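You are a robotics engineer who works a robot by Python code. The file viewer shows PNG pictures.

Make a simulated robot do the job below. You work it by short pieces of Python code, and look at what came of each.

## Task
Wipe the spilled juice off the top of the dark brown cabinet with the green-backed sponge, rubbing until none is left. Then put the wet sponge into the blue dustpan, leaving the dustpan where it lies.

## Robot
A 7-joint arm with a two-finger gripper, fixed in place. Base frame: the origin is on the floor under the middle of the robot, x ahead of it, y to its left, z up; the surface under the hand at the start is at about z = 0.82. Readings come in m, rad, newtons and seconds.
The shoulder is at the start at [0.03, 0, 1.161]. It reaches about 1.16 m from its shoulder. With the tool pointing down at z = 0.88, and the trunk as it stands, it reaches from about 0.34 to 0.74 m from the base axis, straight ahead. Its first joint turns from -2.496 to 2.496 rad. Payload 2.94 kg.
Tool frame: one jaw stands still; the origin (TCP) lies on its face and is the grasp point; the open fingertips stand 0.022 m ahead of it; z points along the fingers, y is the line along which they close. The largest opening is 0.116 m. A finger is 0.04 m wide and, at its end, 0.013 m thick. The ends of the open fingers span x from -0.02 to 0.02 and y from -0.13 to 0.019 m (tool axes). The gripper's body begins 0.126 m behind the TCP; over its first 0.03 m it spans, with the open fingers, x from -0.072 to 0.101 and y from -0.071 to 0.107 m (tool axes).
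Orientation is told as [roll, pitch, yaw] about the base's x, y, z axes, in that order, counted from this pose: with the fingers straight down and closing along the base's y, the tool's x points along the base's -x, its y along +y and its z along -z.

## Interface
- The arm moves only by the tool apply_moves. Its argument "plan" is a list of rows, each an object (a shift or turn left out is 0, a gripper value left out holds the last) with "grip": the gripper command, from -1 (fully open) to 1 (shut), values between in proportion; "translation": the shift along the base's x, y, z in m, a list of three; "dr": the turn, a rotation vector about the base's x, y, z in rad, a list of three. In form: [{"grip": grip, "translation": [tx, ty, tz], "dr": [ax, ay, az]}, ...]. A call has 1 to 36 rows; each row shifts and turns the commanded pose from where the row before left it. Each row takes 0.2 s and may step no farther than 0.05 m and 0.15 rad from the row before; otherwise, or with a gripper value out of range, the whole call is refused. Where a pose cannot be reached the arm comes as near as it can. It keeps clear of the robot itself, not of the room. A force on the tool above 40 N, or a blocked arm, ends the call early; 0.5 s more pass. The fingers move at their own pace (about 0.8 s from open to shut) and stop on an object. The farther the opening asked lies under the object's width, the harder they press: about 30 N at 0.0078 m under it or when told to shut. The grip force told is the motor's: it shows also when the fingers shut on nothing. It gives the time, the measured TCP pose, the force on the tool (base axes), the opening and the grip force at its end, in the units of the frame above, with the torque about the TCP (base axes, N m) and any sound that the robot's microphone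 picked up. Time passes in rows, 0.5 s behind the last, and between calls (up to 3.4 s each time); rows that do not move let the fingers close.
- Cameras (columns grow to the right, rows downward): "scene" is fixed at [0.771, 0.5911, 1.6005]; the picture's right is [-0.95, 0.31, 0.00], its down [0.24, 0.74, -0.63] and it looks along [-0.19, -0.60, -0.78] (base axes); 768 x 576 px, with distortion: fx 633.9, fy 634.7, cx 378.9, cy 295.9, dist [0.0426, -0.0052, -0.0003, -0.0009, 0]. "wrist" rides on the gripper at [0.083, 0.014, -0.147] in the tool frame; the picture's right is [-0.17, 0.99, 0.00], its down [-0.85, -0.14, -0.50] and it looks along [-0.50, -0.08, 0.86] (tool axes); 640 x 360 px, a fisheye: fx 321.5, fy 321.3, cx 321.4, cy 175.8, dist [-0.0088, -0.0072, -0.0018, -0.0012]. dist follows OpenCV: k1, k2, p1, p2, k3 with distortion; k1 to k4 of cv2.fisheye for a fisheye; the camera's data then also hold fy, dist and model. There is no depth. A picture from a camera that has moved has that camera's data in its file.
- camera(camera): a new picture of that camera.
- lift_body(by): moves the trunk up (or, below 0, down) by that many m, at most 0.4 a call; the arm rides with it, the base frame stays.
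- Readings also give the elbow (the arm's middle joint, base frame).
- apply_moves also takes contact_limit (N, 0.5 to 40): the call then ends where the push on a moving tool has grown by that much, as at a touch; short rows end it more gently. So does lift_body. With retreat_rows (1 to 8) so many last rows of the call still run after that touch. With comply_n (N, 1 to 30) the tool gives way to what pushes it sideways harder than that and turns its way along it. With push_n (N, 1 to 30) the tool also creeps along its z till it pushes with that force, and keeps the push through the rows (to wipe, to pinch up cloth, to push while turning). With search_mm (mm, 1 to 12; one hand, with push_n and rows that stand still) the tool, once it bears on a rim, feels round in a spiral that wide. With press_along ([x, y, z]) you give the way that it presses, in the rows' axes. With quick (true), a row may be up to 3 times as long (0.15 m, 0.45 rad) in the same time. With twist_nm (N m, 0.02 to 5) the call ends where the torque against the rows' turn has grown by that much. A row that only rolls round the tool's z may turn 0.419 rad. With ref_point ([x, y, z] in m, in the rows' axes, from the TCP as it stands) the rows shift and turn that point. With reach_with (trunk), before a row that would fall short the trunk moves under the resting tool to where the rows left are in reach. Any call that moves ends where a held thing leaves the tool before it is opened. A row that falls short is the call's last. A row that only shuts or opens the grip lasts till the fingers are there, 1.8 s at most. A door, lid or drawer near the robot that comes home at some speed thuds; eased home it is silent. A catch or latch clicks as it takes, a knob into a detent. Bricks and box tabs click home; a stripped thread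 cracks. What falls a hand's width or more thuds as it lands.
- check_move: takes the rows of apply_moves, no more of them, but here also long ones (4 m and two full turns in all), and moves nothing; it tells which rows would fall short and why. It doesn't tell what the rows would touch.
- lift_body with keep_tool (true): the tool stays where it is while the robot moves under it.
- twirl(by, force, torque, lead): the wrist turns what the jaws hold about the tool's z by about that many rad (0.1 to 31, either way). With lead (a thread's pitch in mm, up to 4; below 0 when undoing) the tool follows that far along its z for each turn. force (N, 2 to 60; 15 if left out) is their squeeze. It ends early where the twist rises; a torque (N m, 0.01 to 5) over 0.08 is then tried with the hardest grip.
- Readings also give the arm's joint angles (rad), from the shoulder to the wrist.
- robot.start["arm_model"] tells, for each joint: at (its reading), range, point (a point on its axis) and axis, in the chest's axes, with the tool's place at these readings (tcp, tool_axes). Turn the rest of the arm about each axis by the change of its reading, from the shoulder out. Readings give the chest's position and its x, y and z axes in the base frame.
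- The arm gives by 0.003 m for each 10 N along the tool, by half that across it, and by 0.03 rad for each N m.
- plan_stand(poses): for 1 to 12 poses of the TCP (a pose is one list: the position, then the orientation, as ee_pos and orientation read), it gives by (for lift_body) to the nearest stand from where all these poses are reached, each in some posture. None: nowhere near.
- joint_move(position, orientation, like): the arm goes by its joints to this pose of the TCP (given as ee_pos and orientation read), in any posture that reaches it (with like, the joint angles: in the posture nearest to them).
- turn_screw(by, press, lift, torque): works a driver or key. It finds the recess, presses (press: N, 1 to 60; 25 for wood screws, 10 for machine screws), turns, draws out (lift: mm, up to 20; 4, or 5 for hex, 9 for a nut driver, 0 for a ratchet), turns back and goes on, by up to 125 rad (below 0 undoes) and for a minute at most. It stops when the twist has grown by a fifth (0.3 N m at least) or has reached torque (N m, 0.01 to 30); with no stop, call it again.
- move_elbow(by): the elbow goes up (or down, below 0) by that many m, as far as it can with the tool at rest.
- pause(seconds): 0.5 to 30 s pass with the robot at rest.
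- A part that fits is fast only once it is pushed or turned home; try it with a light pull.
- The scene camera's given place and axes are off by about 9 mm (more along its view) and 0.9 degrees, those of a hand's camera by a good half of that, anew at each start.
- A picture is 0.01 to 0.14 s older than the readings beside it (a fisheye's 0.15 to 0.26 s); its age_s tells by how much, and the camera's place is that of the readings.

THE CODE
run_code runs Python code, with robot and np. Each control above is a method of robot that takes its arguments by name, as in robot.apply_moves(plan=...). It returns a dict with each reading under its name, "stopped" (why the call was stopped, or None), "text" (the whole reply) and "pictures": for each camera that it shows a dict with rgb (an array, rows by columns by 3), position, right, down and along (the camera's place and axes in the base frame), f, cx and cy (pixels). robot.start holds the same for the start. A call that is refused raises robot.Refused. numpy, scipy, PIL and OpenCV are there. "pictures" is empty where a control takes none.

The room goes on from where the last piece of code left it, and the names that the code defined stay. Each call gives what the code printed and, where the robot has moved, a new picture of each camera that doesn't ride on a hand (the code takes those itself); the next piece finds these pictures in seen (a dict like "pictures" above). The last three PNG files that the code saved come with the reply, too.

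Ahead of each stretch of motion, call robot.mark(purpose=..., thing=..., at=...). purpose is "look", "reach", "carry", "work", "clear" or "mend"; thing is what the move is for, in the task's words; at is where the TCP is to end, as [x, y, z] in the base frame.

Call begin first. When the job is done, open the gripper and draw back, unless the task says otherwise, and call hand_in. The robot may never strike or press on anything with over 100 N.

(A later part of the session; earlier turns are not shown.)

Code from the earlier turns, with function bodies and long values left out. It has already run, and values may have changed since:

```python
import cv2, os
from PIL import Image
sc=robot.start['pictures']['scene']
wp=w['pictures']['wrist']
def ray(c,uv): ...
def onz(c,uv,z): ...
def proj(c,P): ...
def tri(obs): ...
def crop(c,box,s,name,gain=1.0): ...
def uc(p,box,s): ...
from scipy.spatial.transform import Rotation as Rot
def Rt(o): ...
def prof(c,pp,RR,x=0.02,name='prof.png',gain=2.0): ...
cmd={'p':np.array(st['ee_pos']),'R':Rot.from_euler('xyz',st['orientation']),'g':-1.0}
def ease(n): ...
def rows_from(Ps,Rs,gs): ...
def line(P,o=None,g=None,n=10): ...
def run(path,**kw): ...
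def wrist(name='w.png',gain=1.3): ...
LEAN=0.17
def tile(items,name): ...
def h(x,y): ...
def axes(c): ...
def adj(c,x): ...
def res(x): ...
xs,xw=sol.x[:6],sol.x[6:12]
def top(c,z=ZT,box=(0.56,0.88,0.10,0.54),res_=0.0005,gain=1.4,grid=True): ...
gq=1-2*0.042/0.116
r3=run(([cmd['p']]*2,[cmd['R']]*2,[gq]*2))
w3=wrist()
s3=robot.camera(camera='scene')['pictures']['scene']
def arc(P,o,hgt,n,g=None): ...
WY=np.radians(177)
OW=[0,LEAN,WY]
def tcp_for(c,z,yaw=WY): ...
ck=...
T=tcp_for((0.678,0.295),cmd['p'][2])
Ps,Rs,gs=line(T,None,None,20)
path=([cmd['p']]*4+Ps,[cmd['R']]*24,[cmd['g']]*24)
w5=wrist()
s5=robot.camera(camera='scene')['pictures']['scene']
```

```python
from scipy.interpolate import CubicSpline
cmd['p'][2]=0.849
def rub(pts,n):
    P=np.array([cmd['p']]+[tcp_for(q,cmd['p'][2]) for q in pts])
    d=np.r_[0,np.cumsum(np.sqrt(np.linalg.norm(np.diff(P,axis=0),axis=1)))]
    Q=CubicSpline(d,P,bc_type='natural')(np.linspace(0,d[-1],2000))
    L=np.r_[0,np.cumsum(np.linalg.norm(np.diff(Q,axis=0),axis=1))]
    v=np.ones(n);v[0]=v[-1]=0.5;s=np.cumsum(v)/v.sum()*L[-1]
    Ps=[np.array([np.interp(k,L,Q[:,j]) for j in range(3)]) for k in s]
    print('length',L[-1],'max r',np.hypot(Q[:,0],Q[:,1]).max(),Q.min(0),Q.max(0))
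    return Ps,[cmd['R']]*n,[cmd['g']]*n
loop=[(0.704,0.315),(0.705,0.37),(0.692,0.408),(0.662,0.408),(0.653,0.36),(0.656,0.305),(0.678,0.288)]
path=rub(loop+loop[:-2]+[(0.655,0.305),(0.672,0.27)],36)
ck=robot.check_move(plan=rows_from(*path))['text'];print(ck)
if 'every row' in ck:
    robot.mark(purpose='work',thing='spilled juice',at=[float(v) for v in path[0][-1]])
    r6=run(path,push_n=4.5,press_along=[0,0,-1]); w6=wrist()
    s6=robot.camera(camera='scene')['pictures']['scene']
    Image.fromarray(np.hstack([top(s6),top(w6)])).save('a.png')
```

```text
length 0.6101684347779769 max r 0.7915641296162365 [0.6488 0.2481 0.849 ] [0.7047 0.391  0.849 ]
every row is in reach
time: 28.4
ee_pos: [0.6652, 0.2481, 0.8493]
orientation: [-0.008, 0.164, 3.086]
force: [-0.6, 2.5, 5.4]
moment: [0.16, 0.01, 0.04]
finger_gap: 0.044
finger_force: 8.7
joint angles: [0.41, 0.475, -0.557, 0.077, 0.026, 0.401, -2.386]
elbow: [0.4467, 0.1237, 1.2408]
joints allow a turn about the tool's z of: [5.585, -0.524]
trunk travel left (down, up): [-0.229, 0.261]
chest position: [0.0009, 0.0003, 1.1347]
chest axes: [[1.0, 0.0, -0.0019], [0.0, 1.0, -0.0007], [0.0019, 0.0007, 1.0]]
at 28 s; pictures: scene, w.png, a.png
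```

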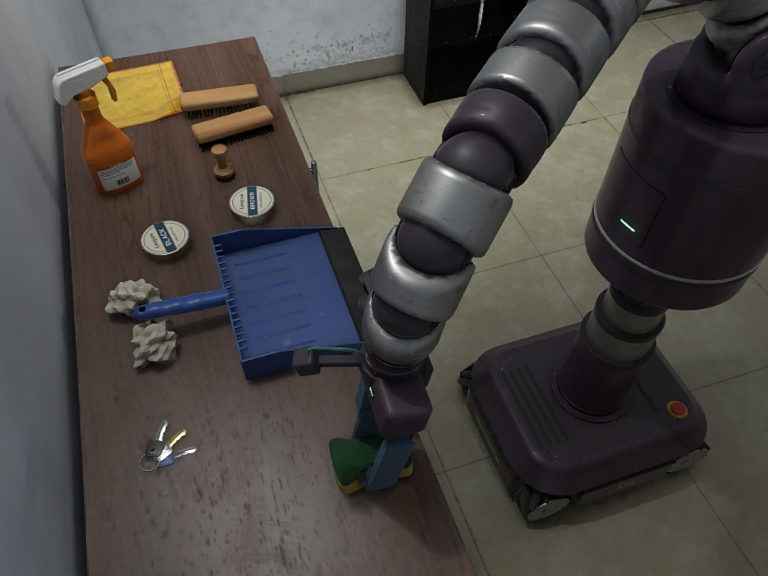

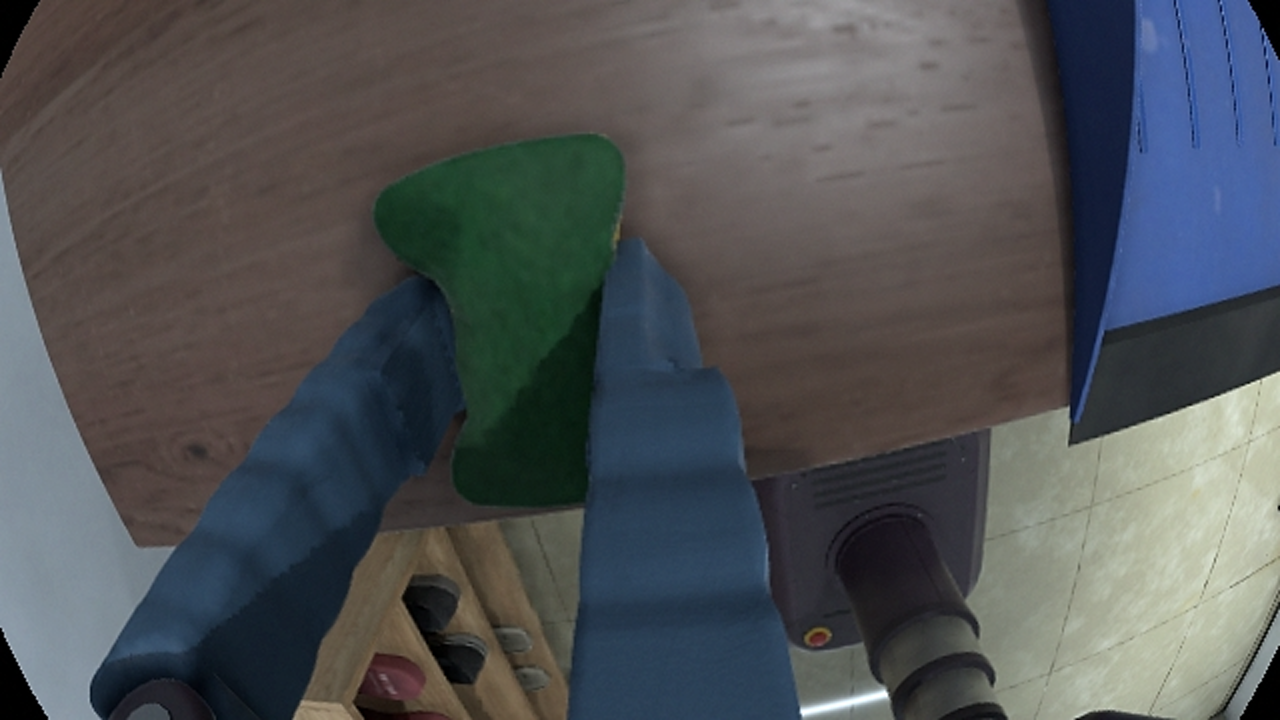

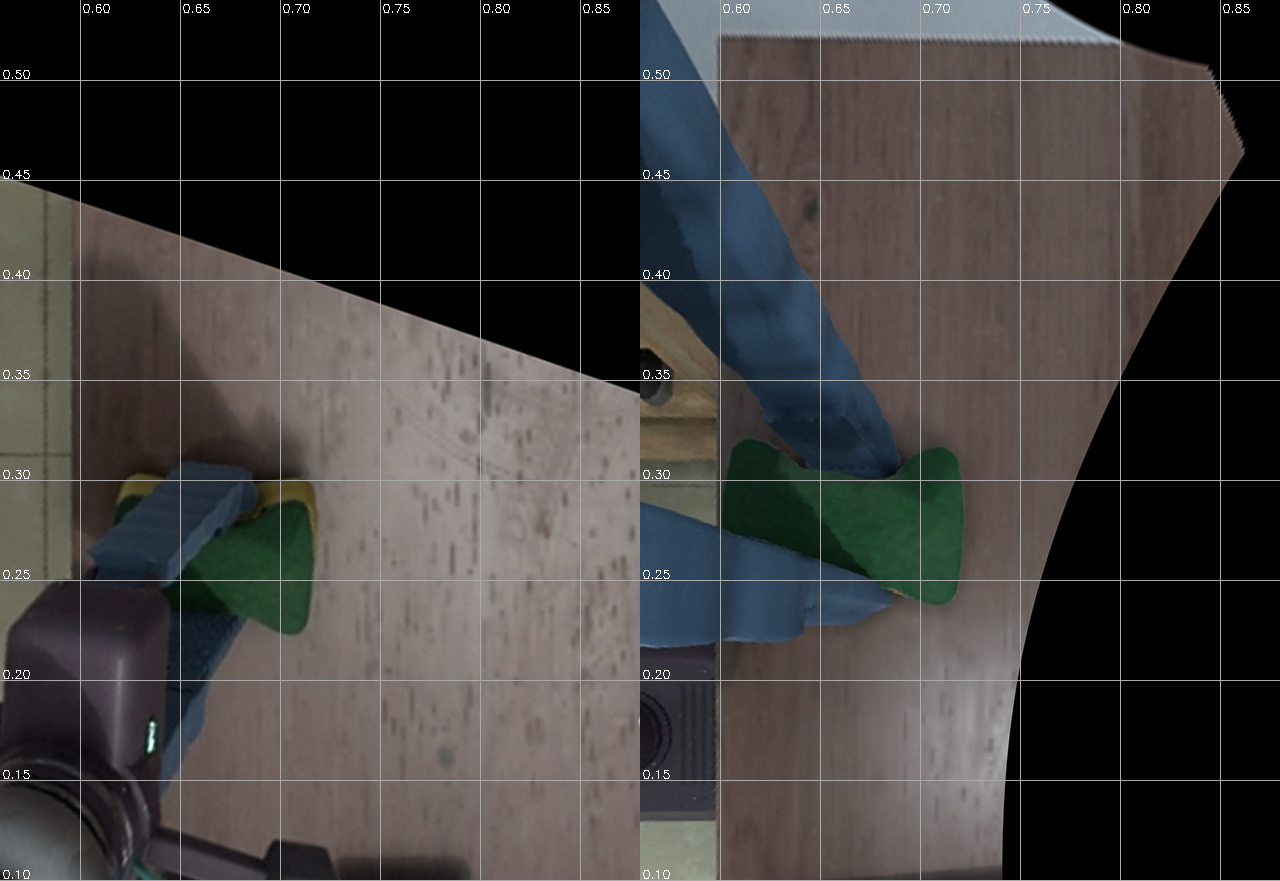

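```python
def avg(cam,n=6):
    cs=[robot.camera(camera=cam)['pictures'][cam] for _ in range(n)]
    c=dict(cs[-1]);c['rgb']=np.mean([k['rgb'].astype(np.float32) for k in cs],0);return c
def chroma(c,box=(0.58,0.80,0.20,0.48)):
    im=cv2.GaussianBlur(top(c,box=box,gain=1.8,grid=False).astype(np.float32),(0,0),2.5)
    q=np.log((im[...,0]+1)/(im[...,2]+1));m=np.median(q[im.sum(2)>60])
    o=cv2.applyColorMap(np.clip((q-m)/0.2*127+127,0,255).astype(np.uint8),cv2.COLORMAP_JET)[...,::-1]
    return np.vstack([top(c,box=box,gain=1.8,grid=False),o])
s6a=avg('scene');w6a=avg('wrist')
Image.fromarray(np.hstack([chroma(c) for c in (sc,s5,s6a)])).save('a.png')
Image.fromarray(np.hstack([chroma(c) for c in (wp,w5,w6a)])).save('b.png')
```

```text
at 28 s; pictures: a.png, b.png
```

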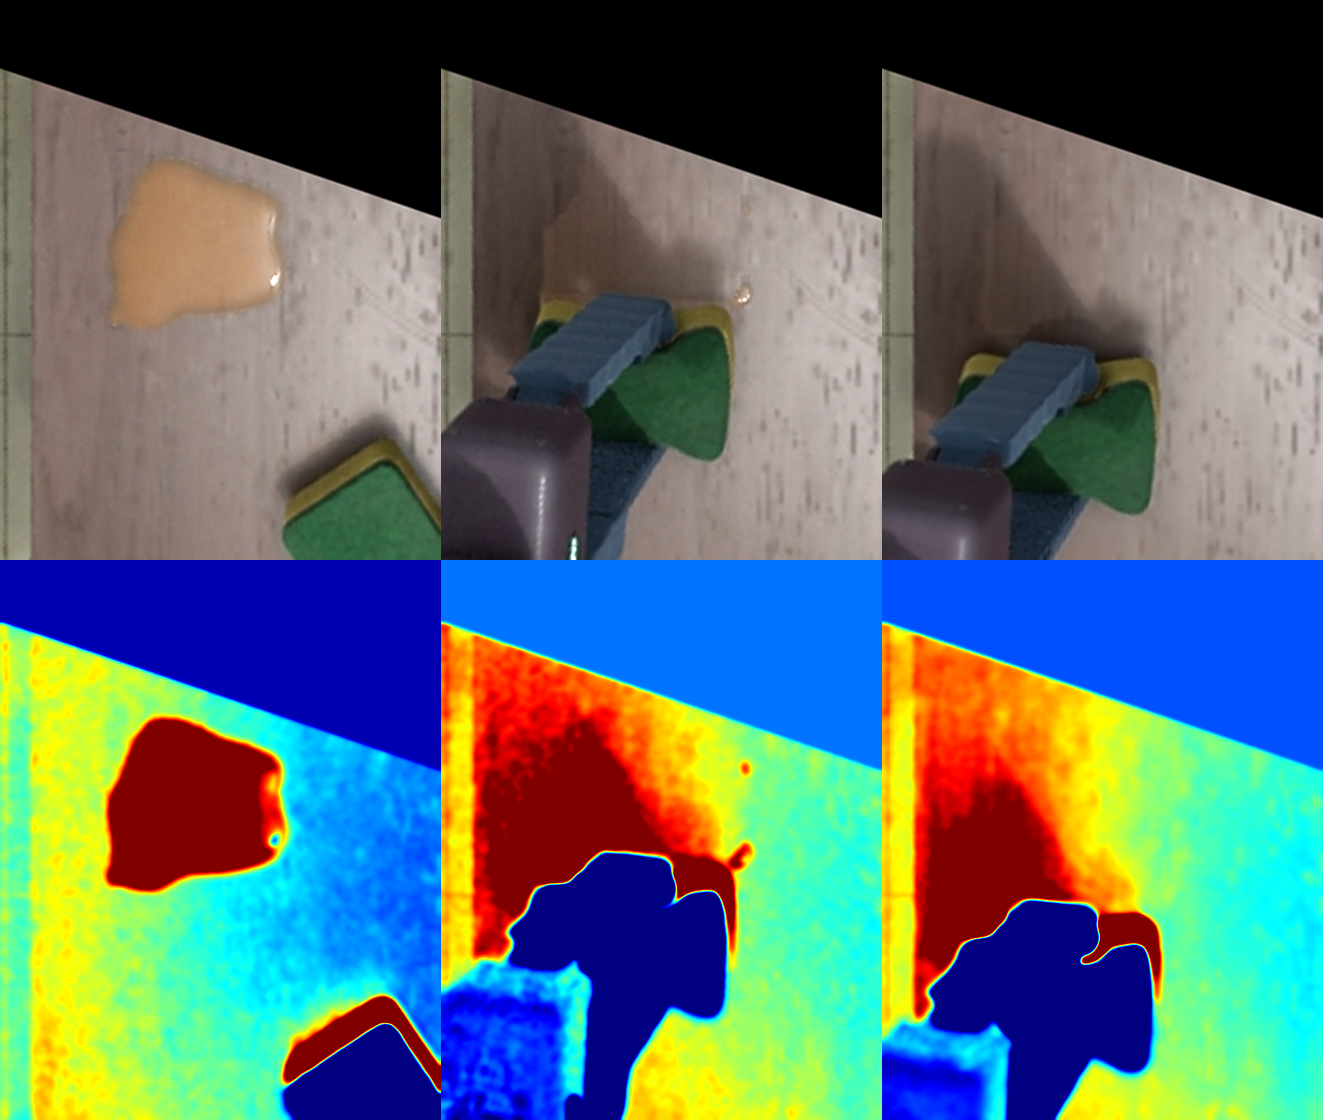

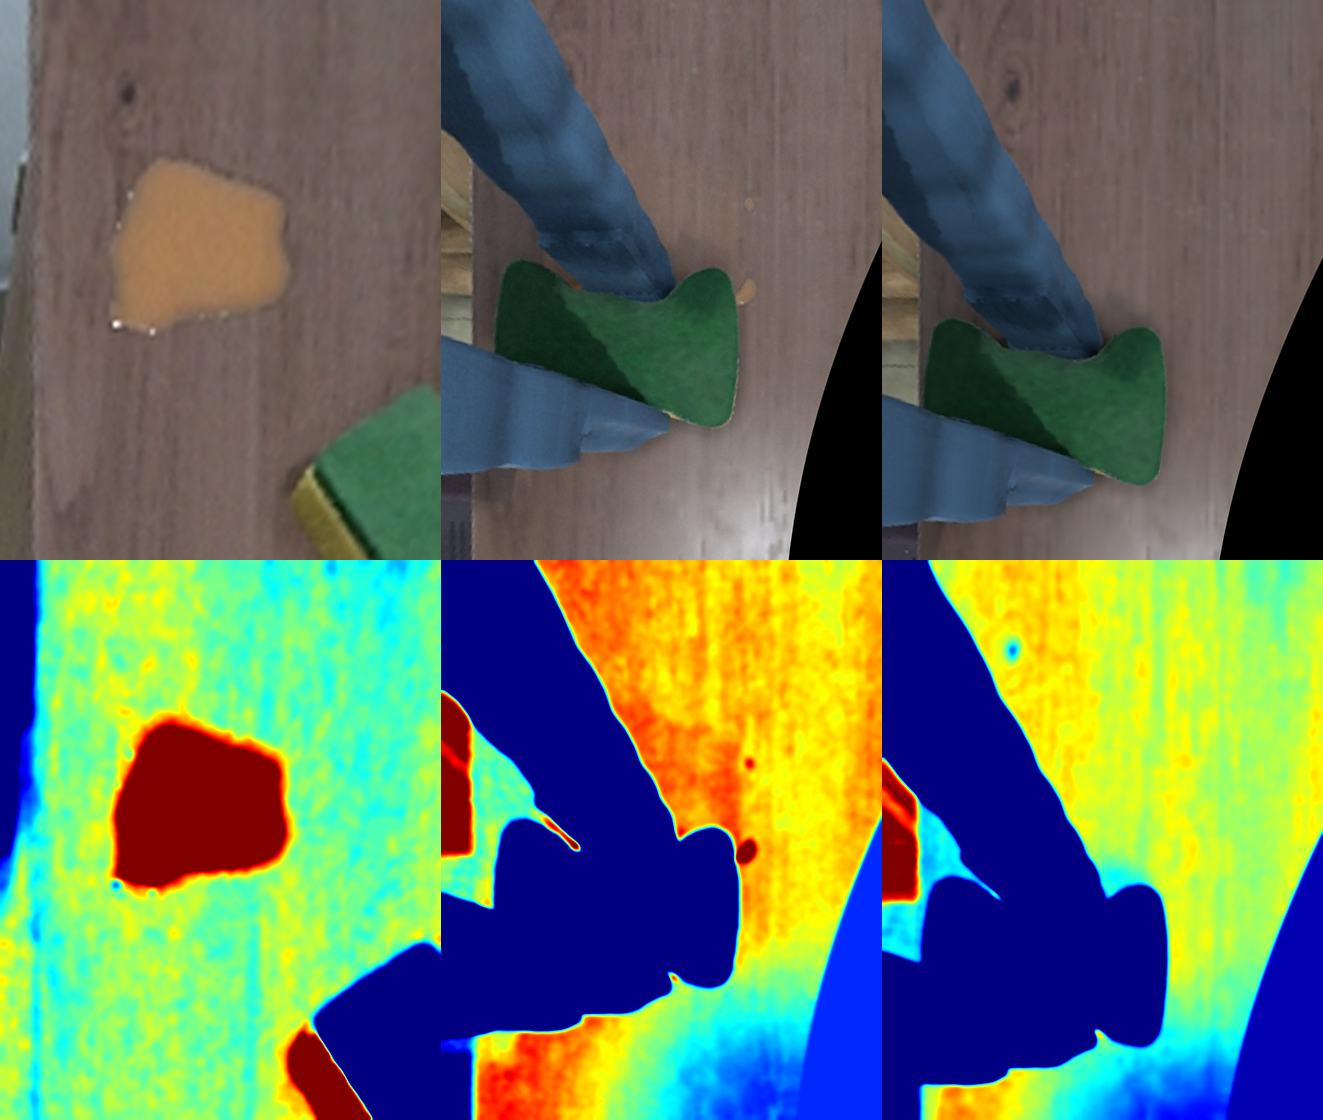

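```python
cmd['p']=np.array([0.667,0.248,0.8485])
T=tcp_for((0.712,-0.022),0.885)
def bez(ctrl,n):
    from math import comb
    ctrl=np.array(ctrl,float);m=len(ctrl)-1;t=np.linspace(0,1,1000)[:,None]
    Q=sum(comb(m,i)*(1-t)**(m-i)*t**i*ctrl[i] for i in range(m+1))
    L=np.r_[0,np.cumsum(np.linalg.norm(np.diff(Q,axis=0),axis=1))]
    return [np.array([np.interp(k*L[-1],L,Q[:,j]) for j in range(3)]) for k in ease(n)]
Ps=bez([cmd['p'],[0.667,0.235,0.965],[T[0],T[1],0.975],T],18)
print(np.array(Ps))
path=(Ps,[cmd['R']]*18,[cmd['g']]*18)
ck=robot.check_move(plan=rows_from(*path))['text'];print(ck)
if 'every row' in ck:
    robot.mark(purpose='carry',thing='wet sponge into the blue dustpan',at=[float(T[0]),float(T[1]),0.858])
    r7=run(path); w7=wrist()
    s7a=avg('scene');w7a=avg('wrist')
    Image.fromarray(np.hstack([chroma(c) for c in (sc,s7a,w7a)])).save('a.png')
```

```text
[[ 0.6671  0.2465  0.8572]
 [ 0.6675  0.2426  0.869 ]
 [ 0.6684  0.235   0.8827]
 [ 0.67    0.2228  0.897 ]
 [ 0.6723  0.206   0.9104]
 [ 0.6752  0.1853  0.922 ]
 [ 0.6786  0.1616  0.9314]
 [ 0.6823  0.1358  0.9385]
 [ 0.6862  0.1089  0.943 ]
 [ 0.6902  0.0817  0.945 ]
 [ 0.6941  0.055   0.9446]
 [ 0.6979  0.0298  0.9416]
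 [ 0.7013  0.0068  0.936 ]
 [ 0.7042 -0.013   0.9279]
 [ 0.7065 -0.0285  0.9173]
 [ 0.708  -0.0384  0.9053]
 [ 0.7087 -0.0429  0.8938]
 [ 0.7089 -0.0439  0.885 ]]
every row is in reach
time: 33.1
ee_pos: [0.7098, -0.0427, 0.8858]
orientation: [-0.002, 0.166, 3.086]
force: [-0.4, -0.7, 0.8]
moment: [-0.05, 0.0, -0.01]
finger_gap: 0.0435
finger_force: 6.8
joint angles: [0.782, 0.401, -0.51, 0.136, 0.304, 0.358, -2.979]
elbow: [0.4575, -0.0571, 1.2943]
joints allow a turn about the tool's z of: [6.109, -0.175]
trunk travel left (down, up): [-0.229, 0.261]
chest position: [0.0029, -0.0001, 1.1353]
chest axes: [[1.0, 0.0, -0.0023], [0.0, 1.0, 0.0004], [0.0023, -0.0004, 1.0]]
at 33 s; pictures: scene, w.png, a.png
```

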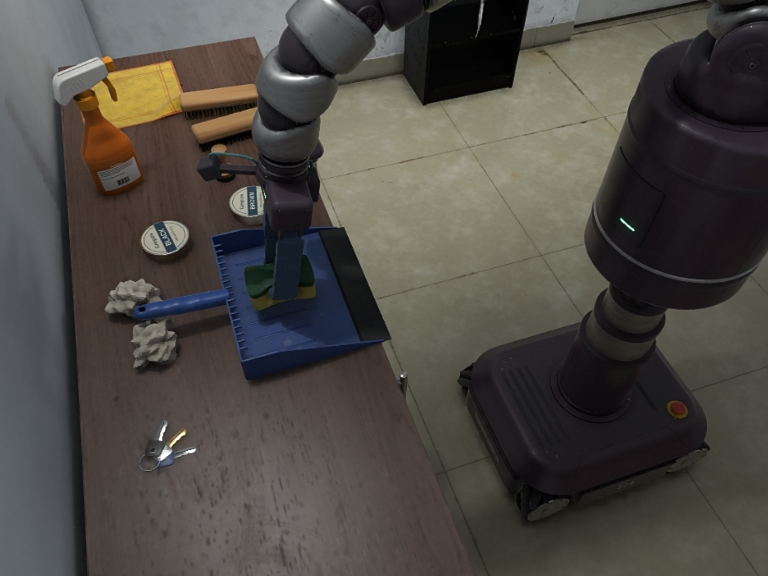

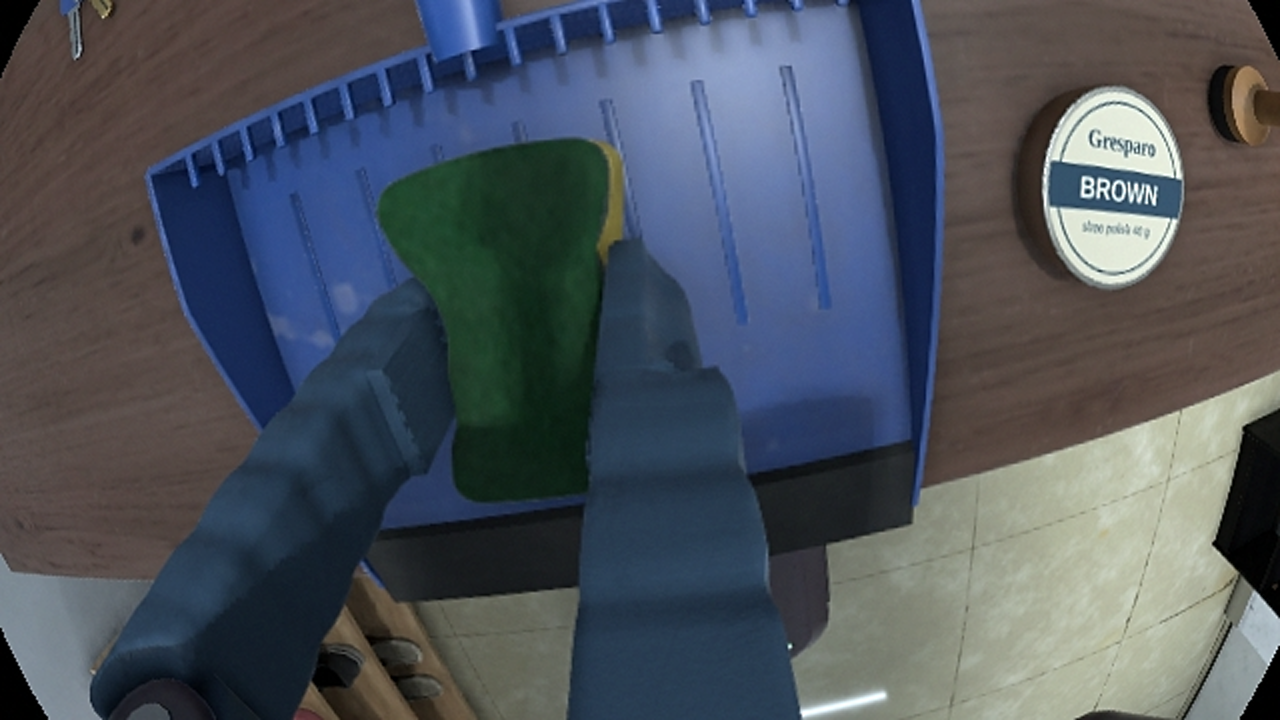

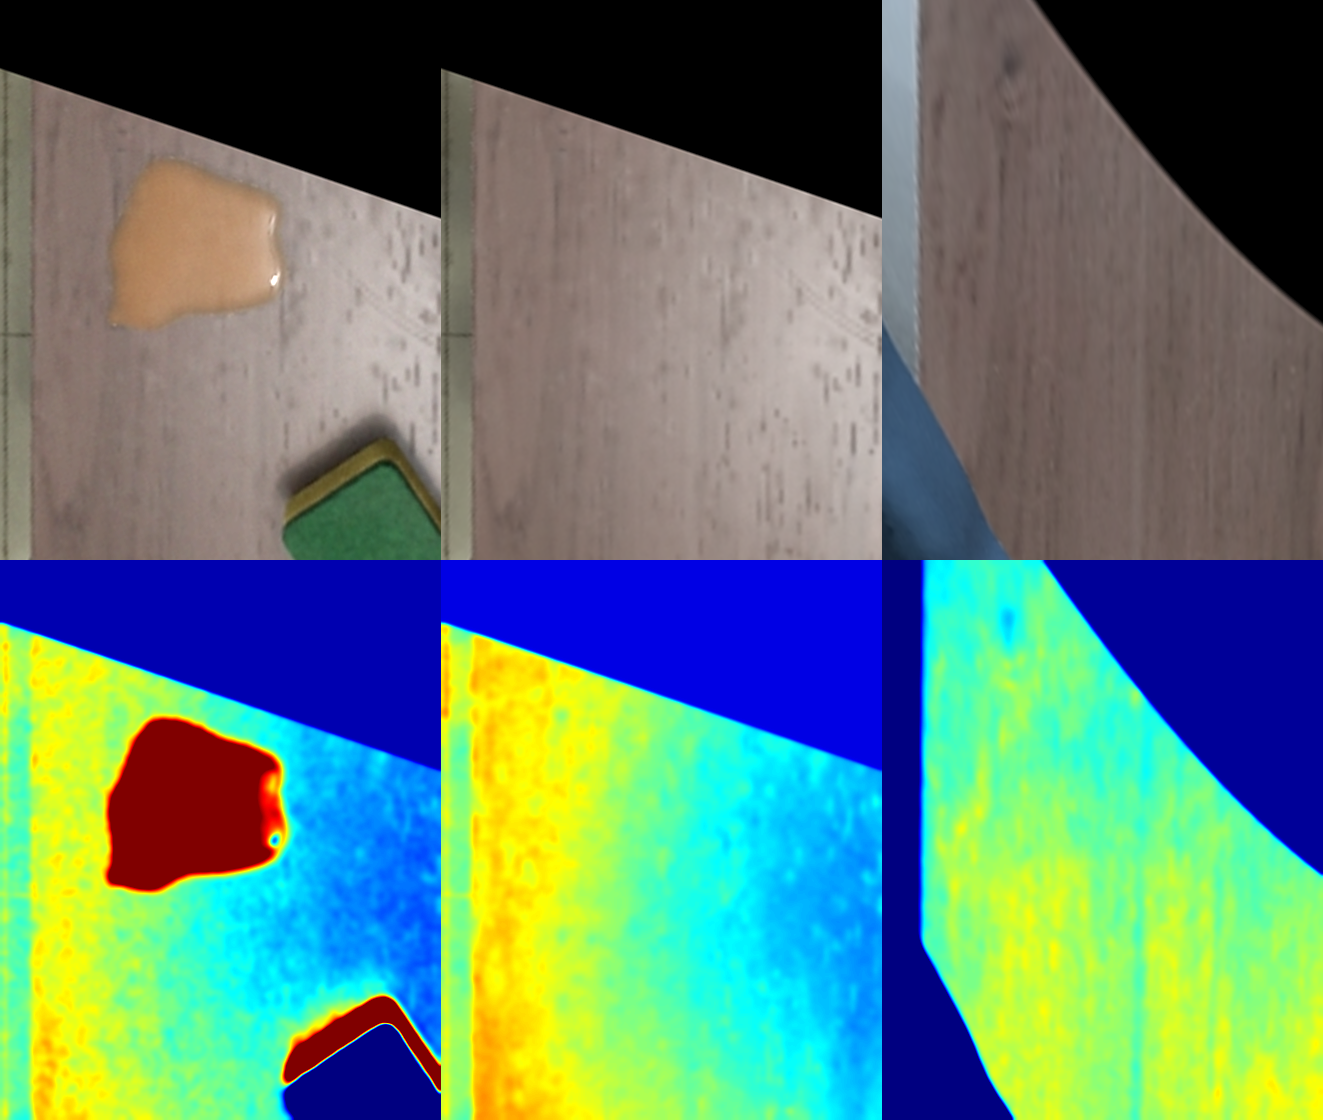

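```python
s7a=avg('scene',16);w7a=avg('wrist',16)
def yel(c,box=(0.58,0.80,0.20,0.48)):
    c=dict(c);c['rgb']=c['rgb'].astype(np.float32)
    im=cv2.GaussianBlur(top(c,box=box,gain=1.8,grid=False).astype(np.float32),(0,0),4)+1
    q=np.log(im[...,1]/im[...,2])-0.25*np.log(im[...,0]/im[...,1]);m=np.median(q[(im.sum(2)>60)&(im[...,0]>im[...,1]*1.05)])
    return cv2.applyColorMap(np.clip((q-m)/0.05*127+127,0,255).astype(np.uint8),cv2.COLORMAP_JET)[...,::-1]
Image.fromarray(np.vstack([np.hstack([yel(c) for c in (sc,s5,s7a)]),np.hstack([yel(c) for c in (w5,w6a,w7a)])])).save('a.png')
```

```text
at 33 s; pictures: a.png
```

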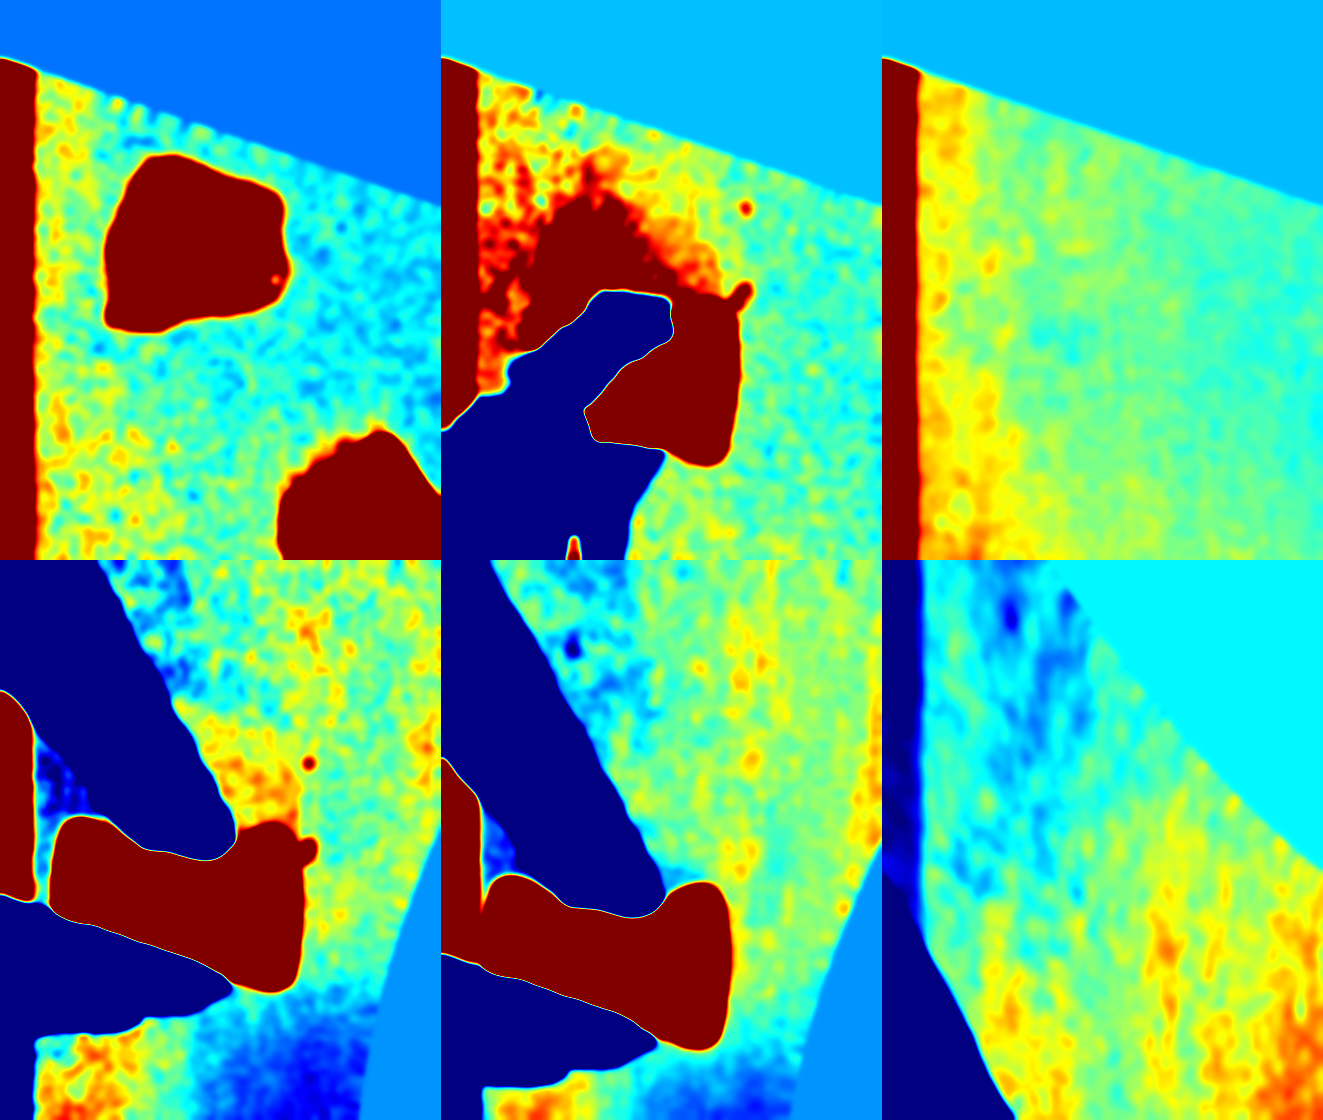

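```python
T=cmd['p'].copy();T[2]=0.8565
path=line(T,None,None,7)
ck=robot.check_move(plan=rows_from(*path))['text'];print(ck)
if 'every row' in ck:
    robot.mark(purpose='carry',thing='wet sponge into the blue dustpan',at=[float(v) for v in T])
    r8=run(path,contact_limit=3.0); w8=wrist()
    crop(robot.camera(camera='scene')['pictures']['scene'],(200,210,400,390),5,'b.png',1.7)
```

```text
every row is in reach
time: 35.0
ee_pos: [0.7093, -0.0437, 0.8589]
orientation: [-0.002, 0.167, 3.086]
force: [0.3, 0.1, 1.2]
moment: [-0.01, -0.04, 0.0]
finger_gap: 0.0435
finger_force: 6.8
joint angles: [0.77, 0.419, -0.504, 0.141, 0.255, 0.34, -2.965]
elbow: [0.4588, -0.0621, 1.2727]
joints allow a turn about the tool's z of: [6.109, -0.175]
trunk travel left (down, up): [-0.229, 0.261]
chest position: [0.0028, -0.0002, 1.1354]
chest axes: [[1.0, 0.0, -0.0022], [0.0, 1.0, 0.0005], [0.0022, -0.0005, 1.0]]
at 35 s; pictures: scene, w.png, b.png
```

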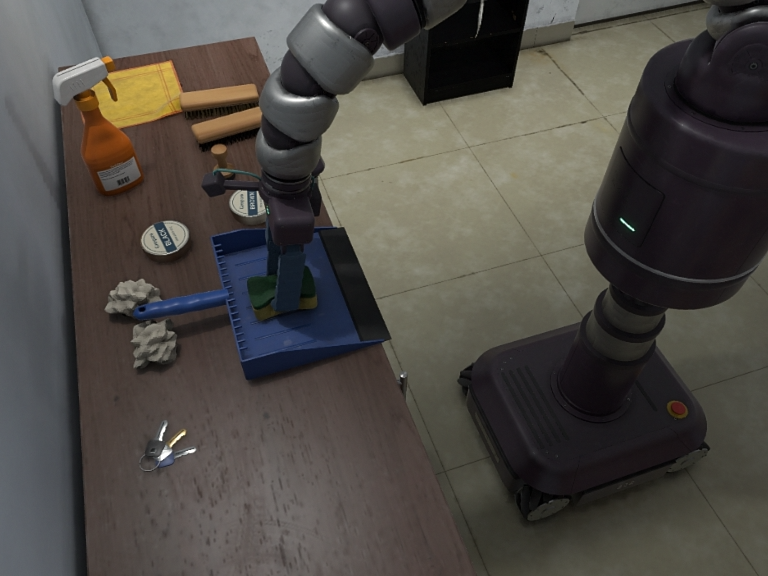

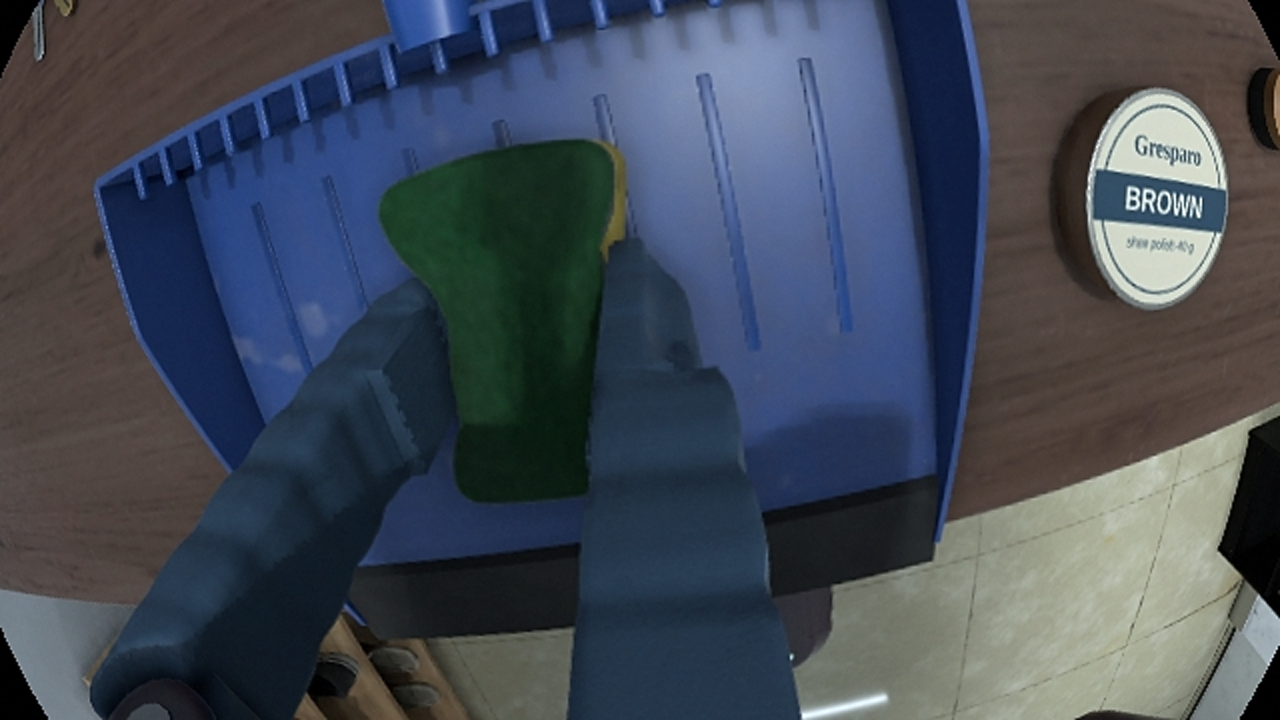

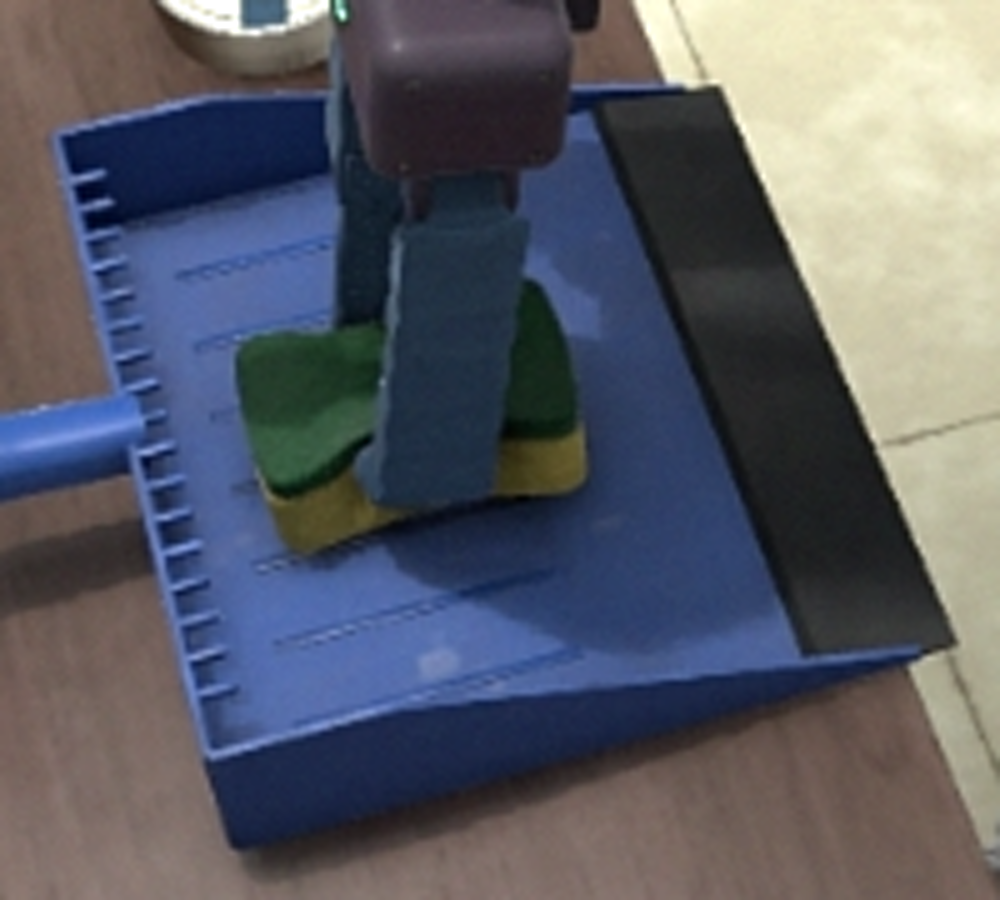

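```python
A=cmd['p'].copy()
Ps=[A+[0,-0.002,0],A+[0,-0.006,0],A+[0,-0.011,0],A+[0,-0.015,0],A+[0,-0.017,0.002]]
gs=[0.05,-0.2,-0.45,-0.6,-0.65]
B=Ps[-1];E=np.array([0.65,-0.065,1.03])
s=ease(10)
Ps+=bez([B,B+[0,0,0.11],E],10); gs+=[-0.65-0.35*k for k in s]
Rs=[cmd['R']]*len(Ps)
path=(Ps,Rs,gs)
ck=robot.check_move(plan=rows_from(*path))['text'];print(ck)
if 'every row' in ck:
    robot.mark(purpose='clear',thing='wet sponge in the blue dustpan',at=[float(v) for v in E])
    r9=run(path); w9=wrist()
    s9=avg('scene',4)
    Image.fromarray(np.hstack([np.clip(s9['rgb'][:,:480]*1.4,0,255).astype(np.uint8),np.clip(np.abs(s9['rgb']-sc['rgb'])[:,:480]*3,0,255).astype(np.uint8)])).resize((1440,864)).save('a.png')
```

```text
would fall short: row 13, 14 (row 13: joint 3, 7 at its end (1 is at the shoulder); short by 0.021 m and 0.0 rad; another posture of the arm reaches the last pose; with reach_with the robot looks for a place from which the rows are in reach)
at 35 s; pictures: scene
```

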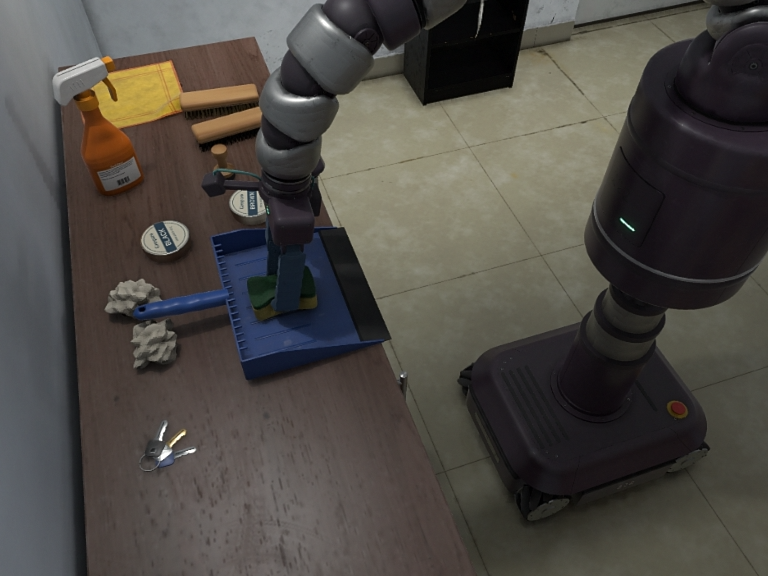

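```python
E=np.array([0.675,-0.058,1.02])
Ps=Ps[:5]+bez([B,B+[0,0,0.11],E],10)
Rs=[Rot.from_rotvec([0,0,-0.35*np.clip((P[2]-0.885)/(E[2]-0.885),0,1)])*cmd['R'] for P in Ps]
path=(Ps,Rs,gs)
ck=robot.check_move(plan=rows_from(*path))['text'];print(ck)
if 'every row' in ck:
    robot.mark(purpose='clear',thing='wet sponge in the blue dustpan',at=[float(v) for v in E])
    r9=run(path); w9=wrist()
    s9=avg('scene',4)
    Image.fromarray(np.hstack([np.clip(s9['rgb'][:,:480]*1.4,0,255).astype(np.uint8),np.clip(np.abs(s9['rgb']-sc['rgb'])[:,:480]*3,0,255).astype(np.uint8)])).resize((1440,864)).save('a.png')
```

```text
every row is in reach
time: 38.5
ee_pos: [0.6762, -0.0572, 1.0216]
orientation: [-0.001, 0.173, 2.736]
force: [0.0, 0.3, 0.1]
moment: [0.01, -0.01, 0.0]
finger_gap: 0.1151
finger_force: 0.0
joint angles: [0.764, 0.26, -0.501, 0.182, 0.595, 0.408, -2.789]
elbow: [0.4127, -0.02, 1.403]
joints allow a turn about the tool's z of: [5.76, -0.349]
trunk travel left (down, up): [-0.229, 0.261]
chest position: [0.0027, 0.0002, 1.1353]
chest axes: [[1.0, 0.0, -0.0021], [0.0, 1.0, 0.0002], [0.0021, -0.0002, 1.0]]
at 39 s; pictures: scene, w.png, a.png
```

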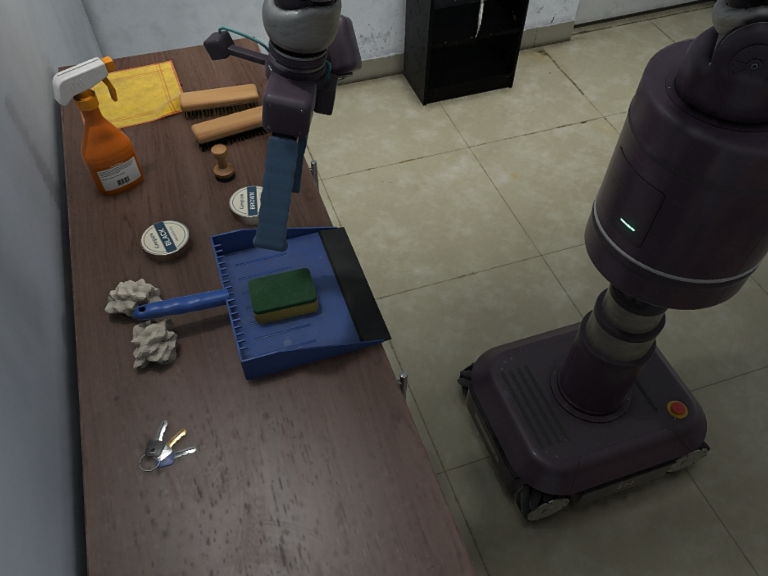

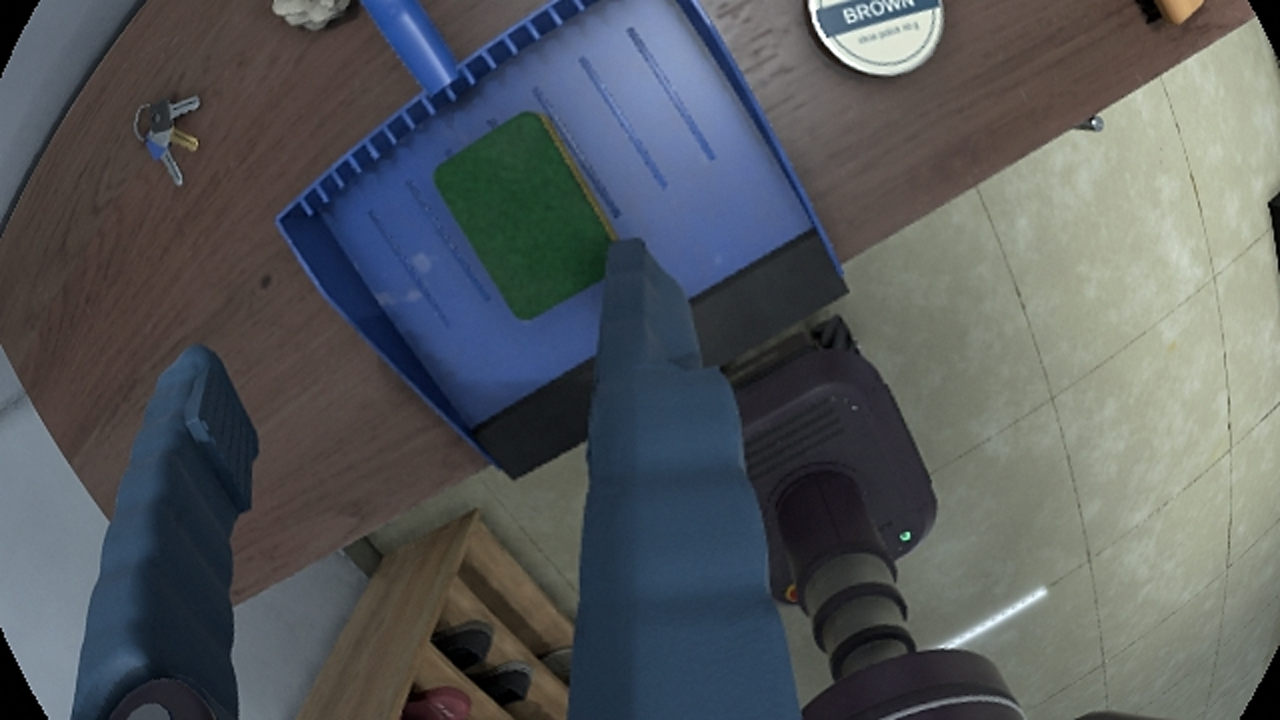

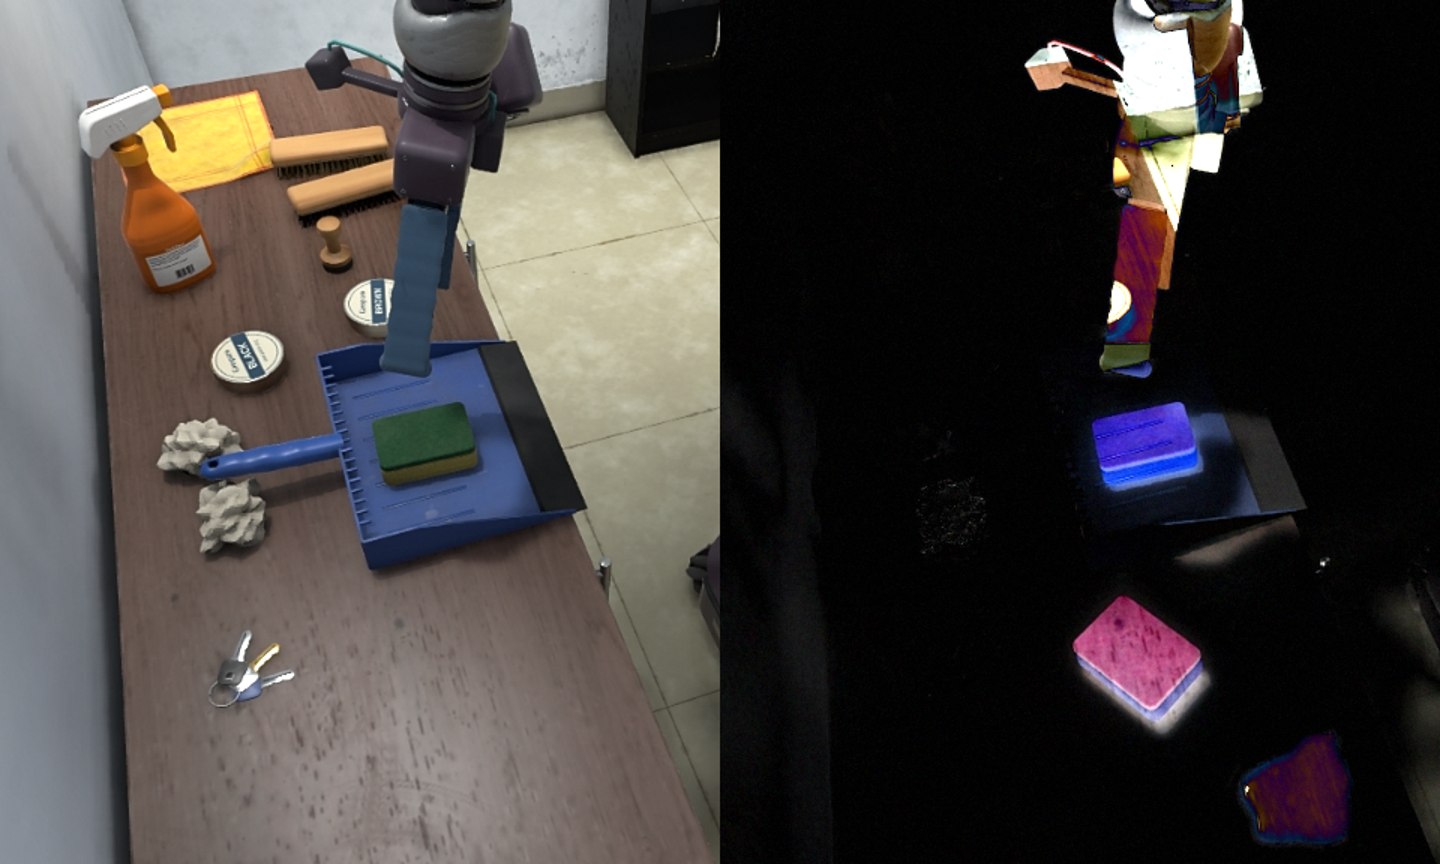

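Request:
hand_in()

```text
Handed in.
```

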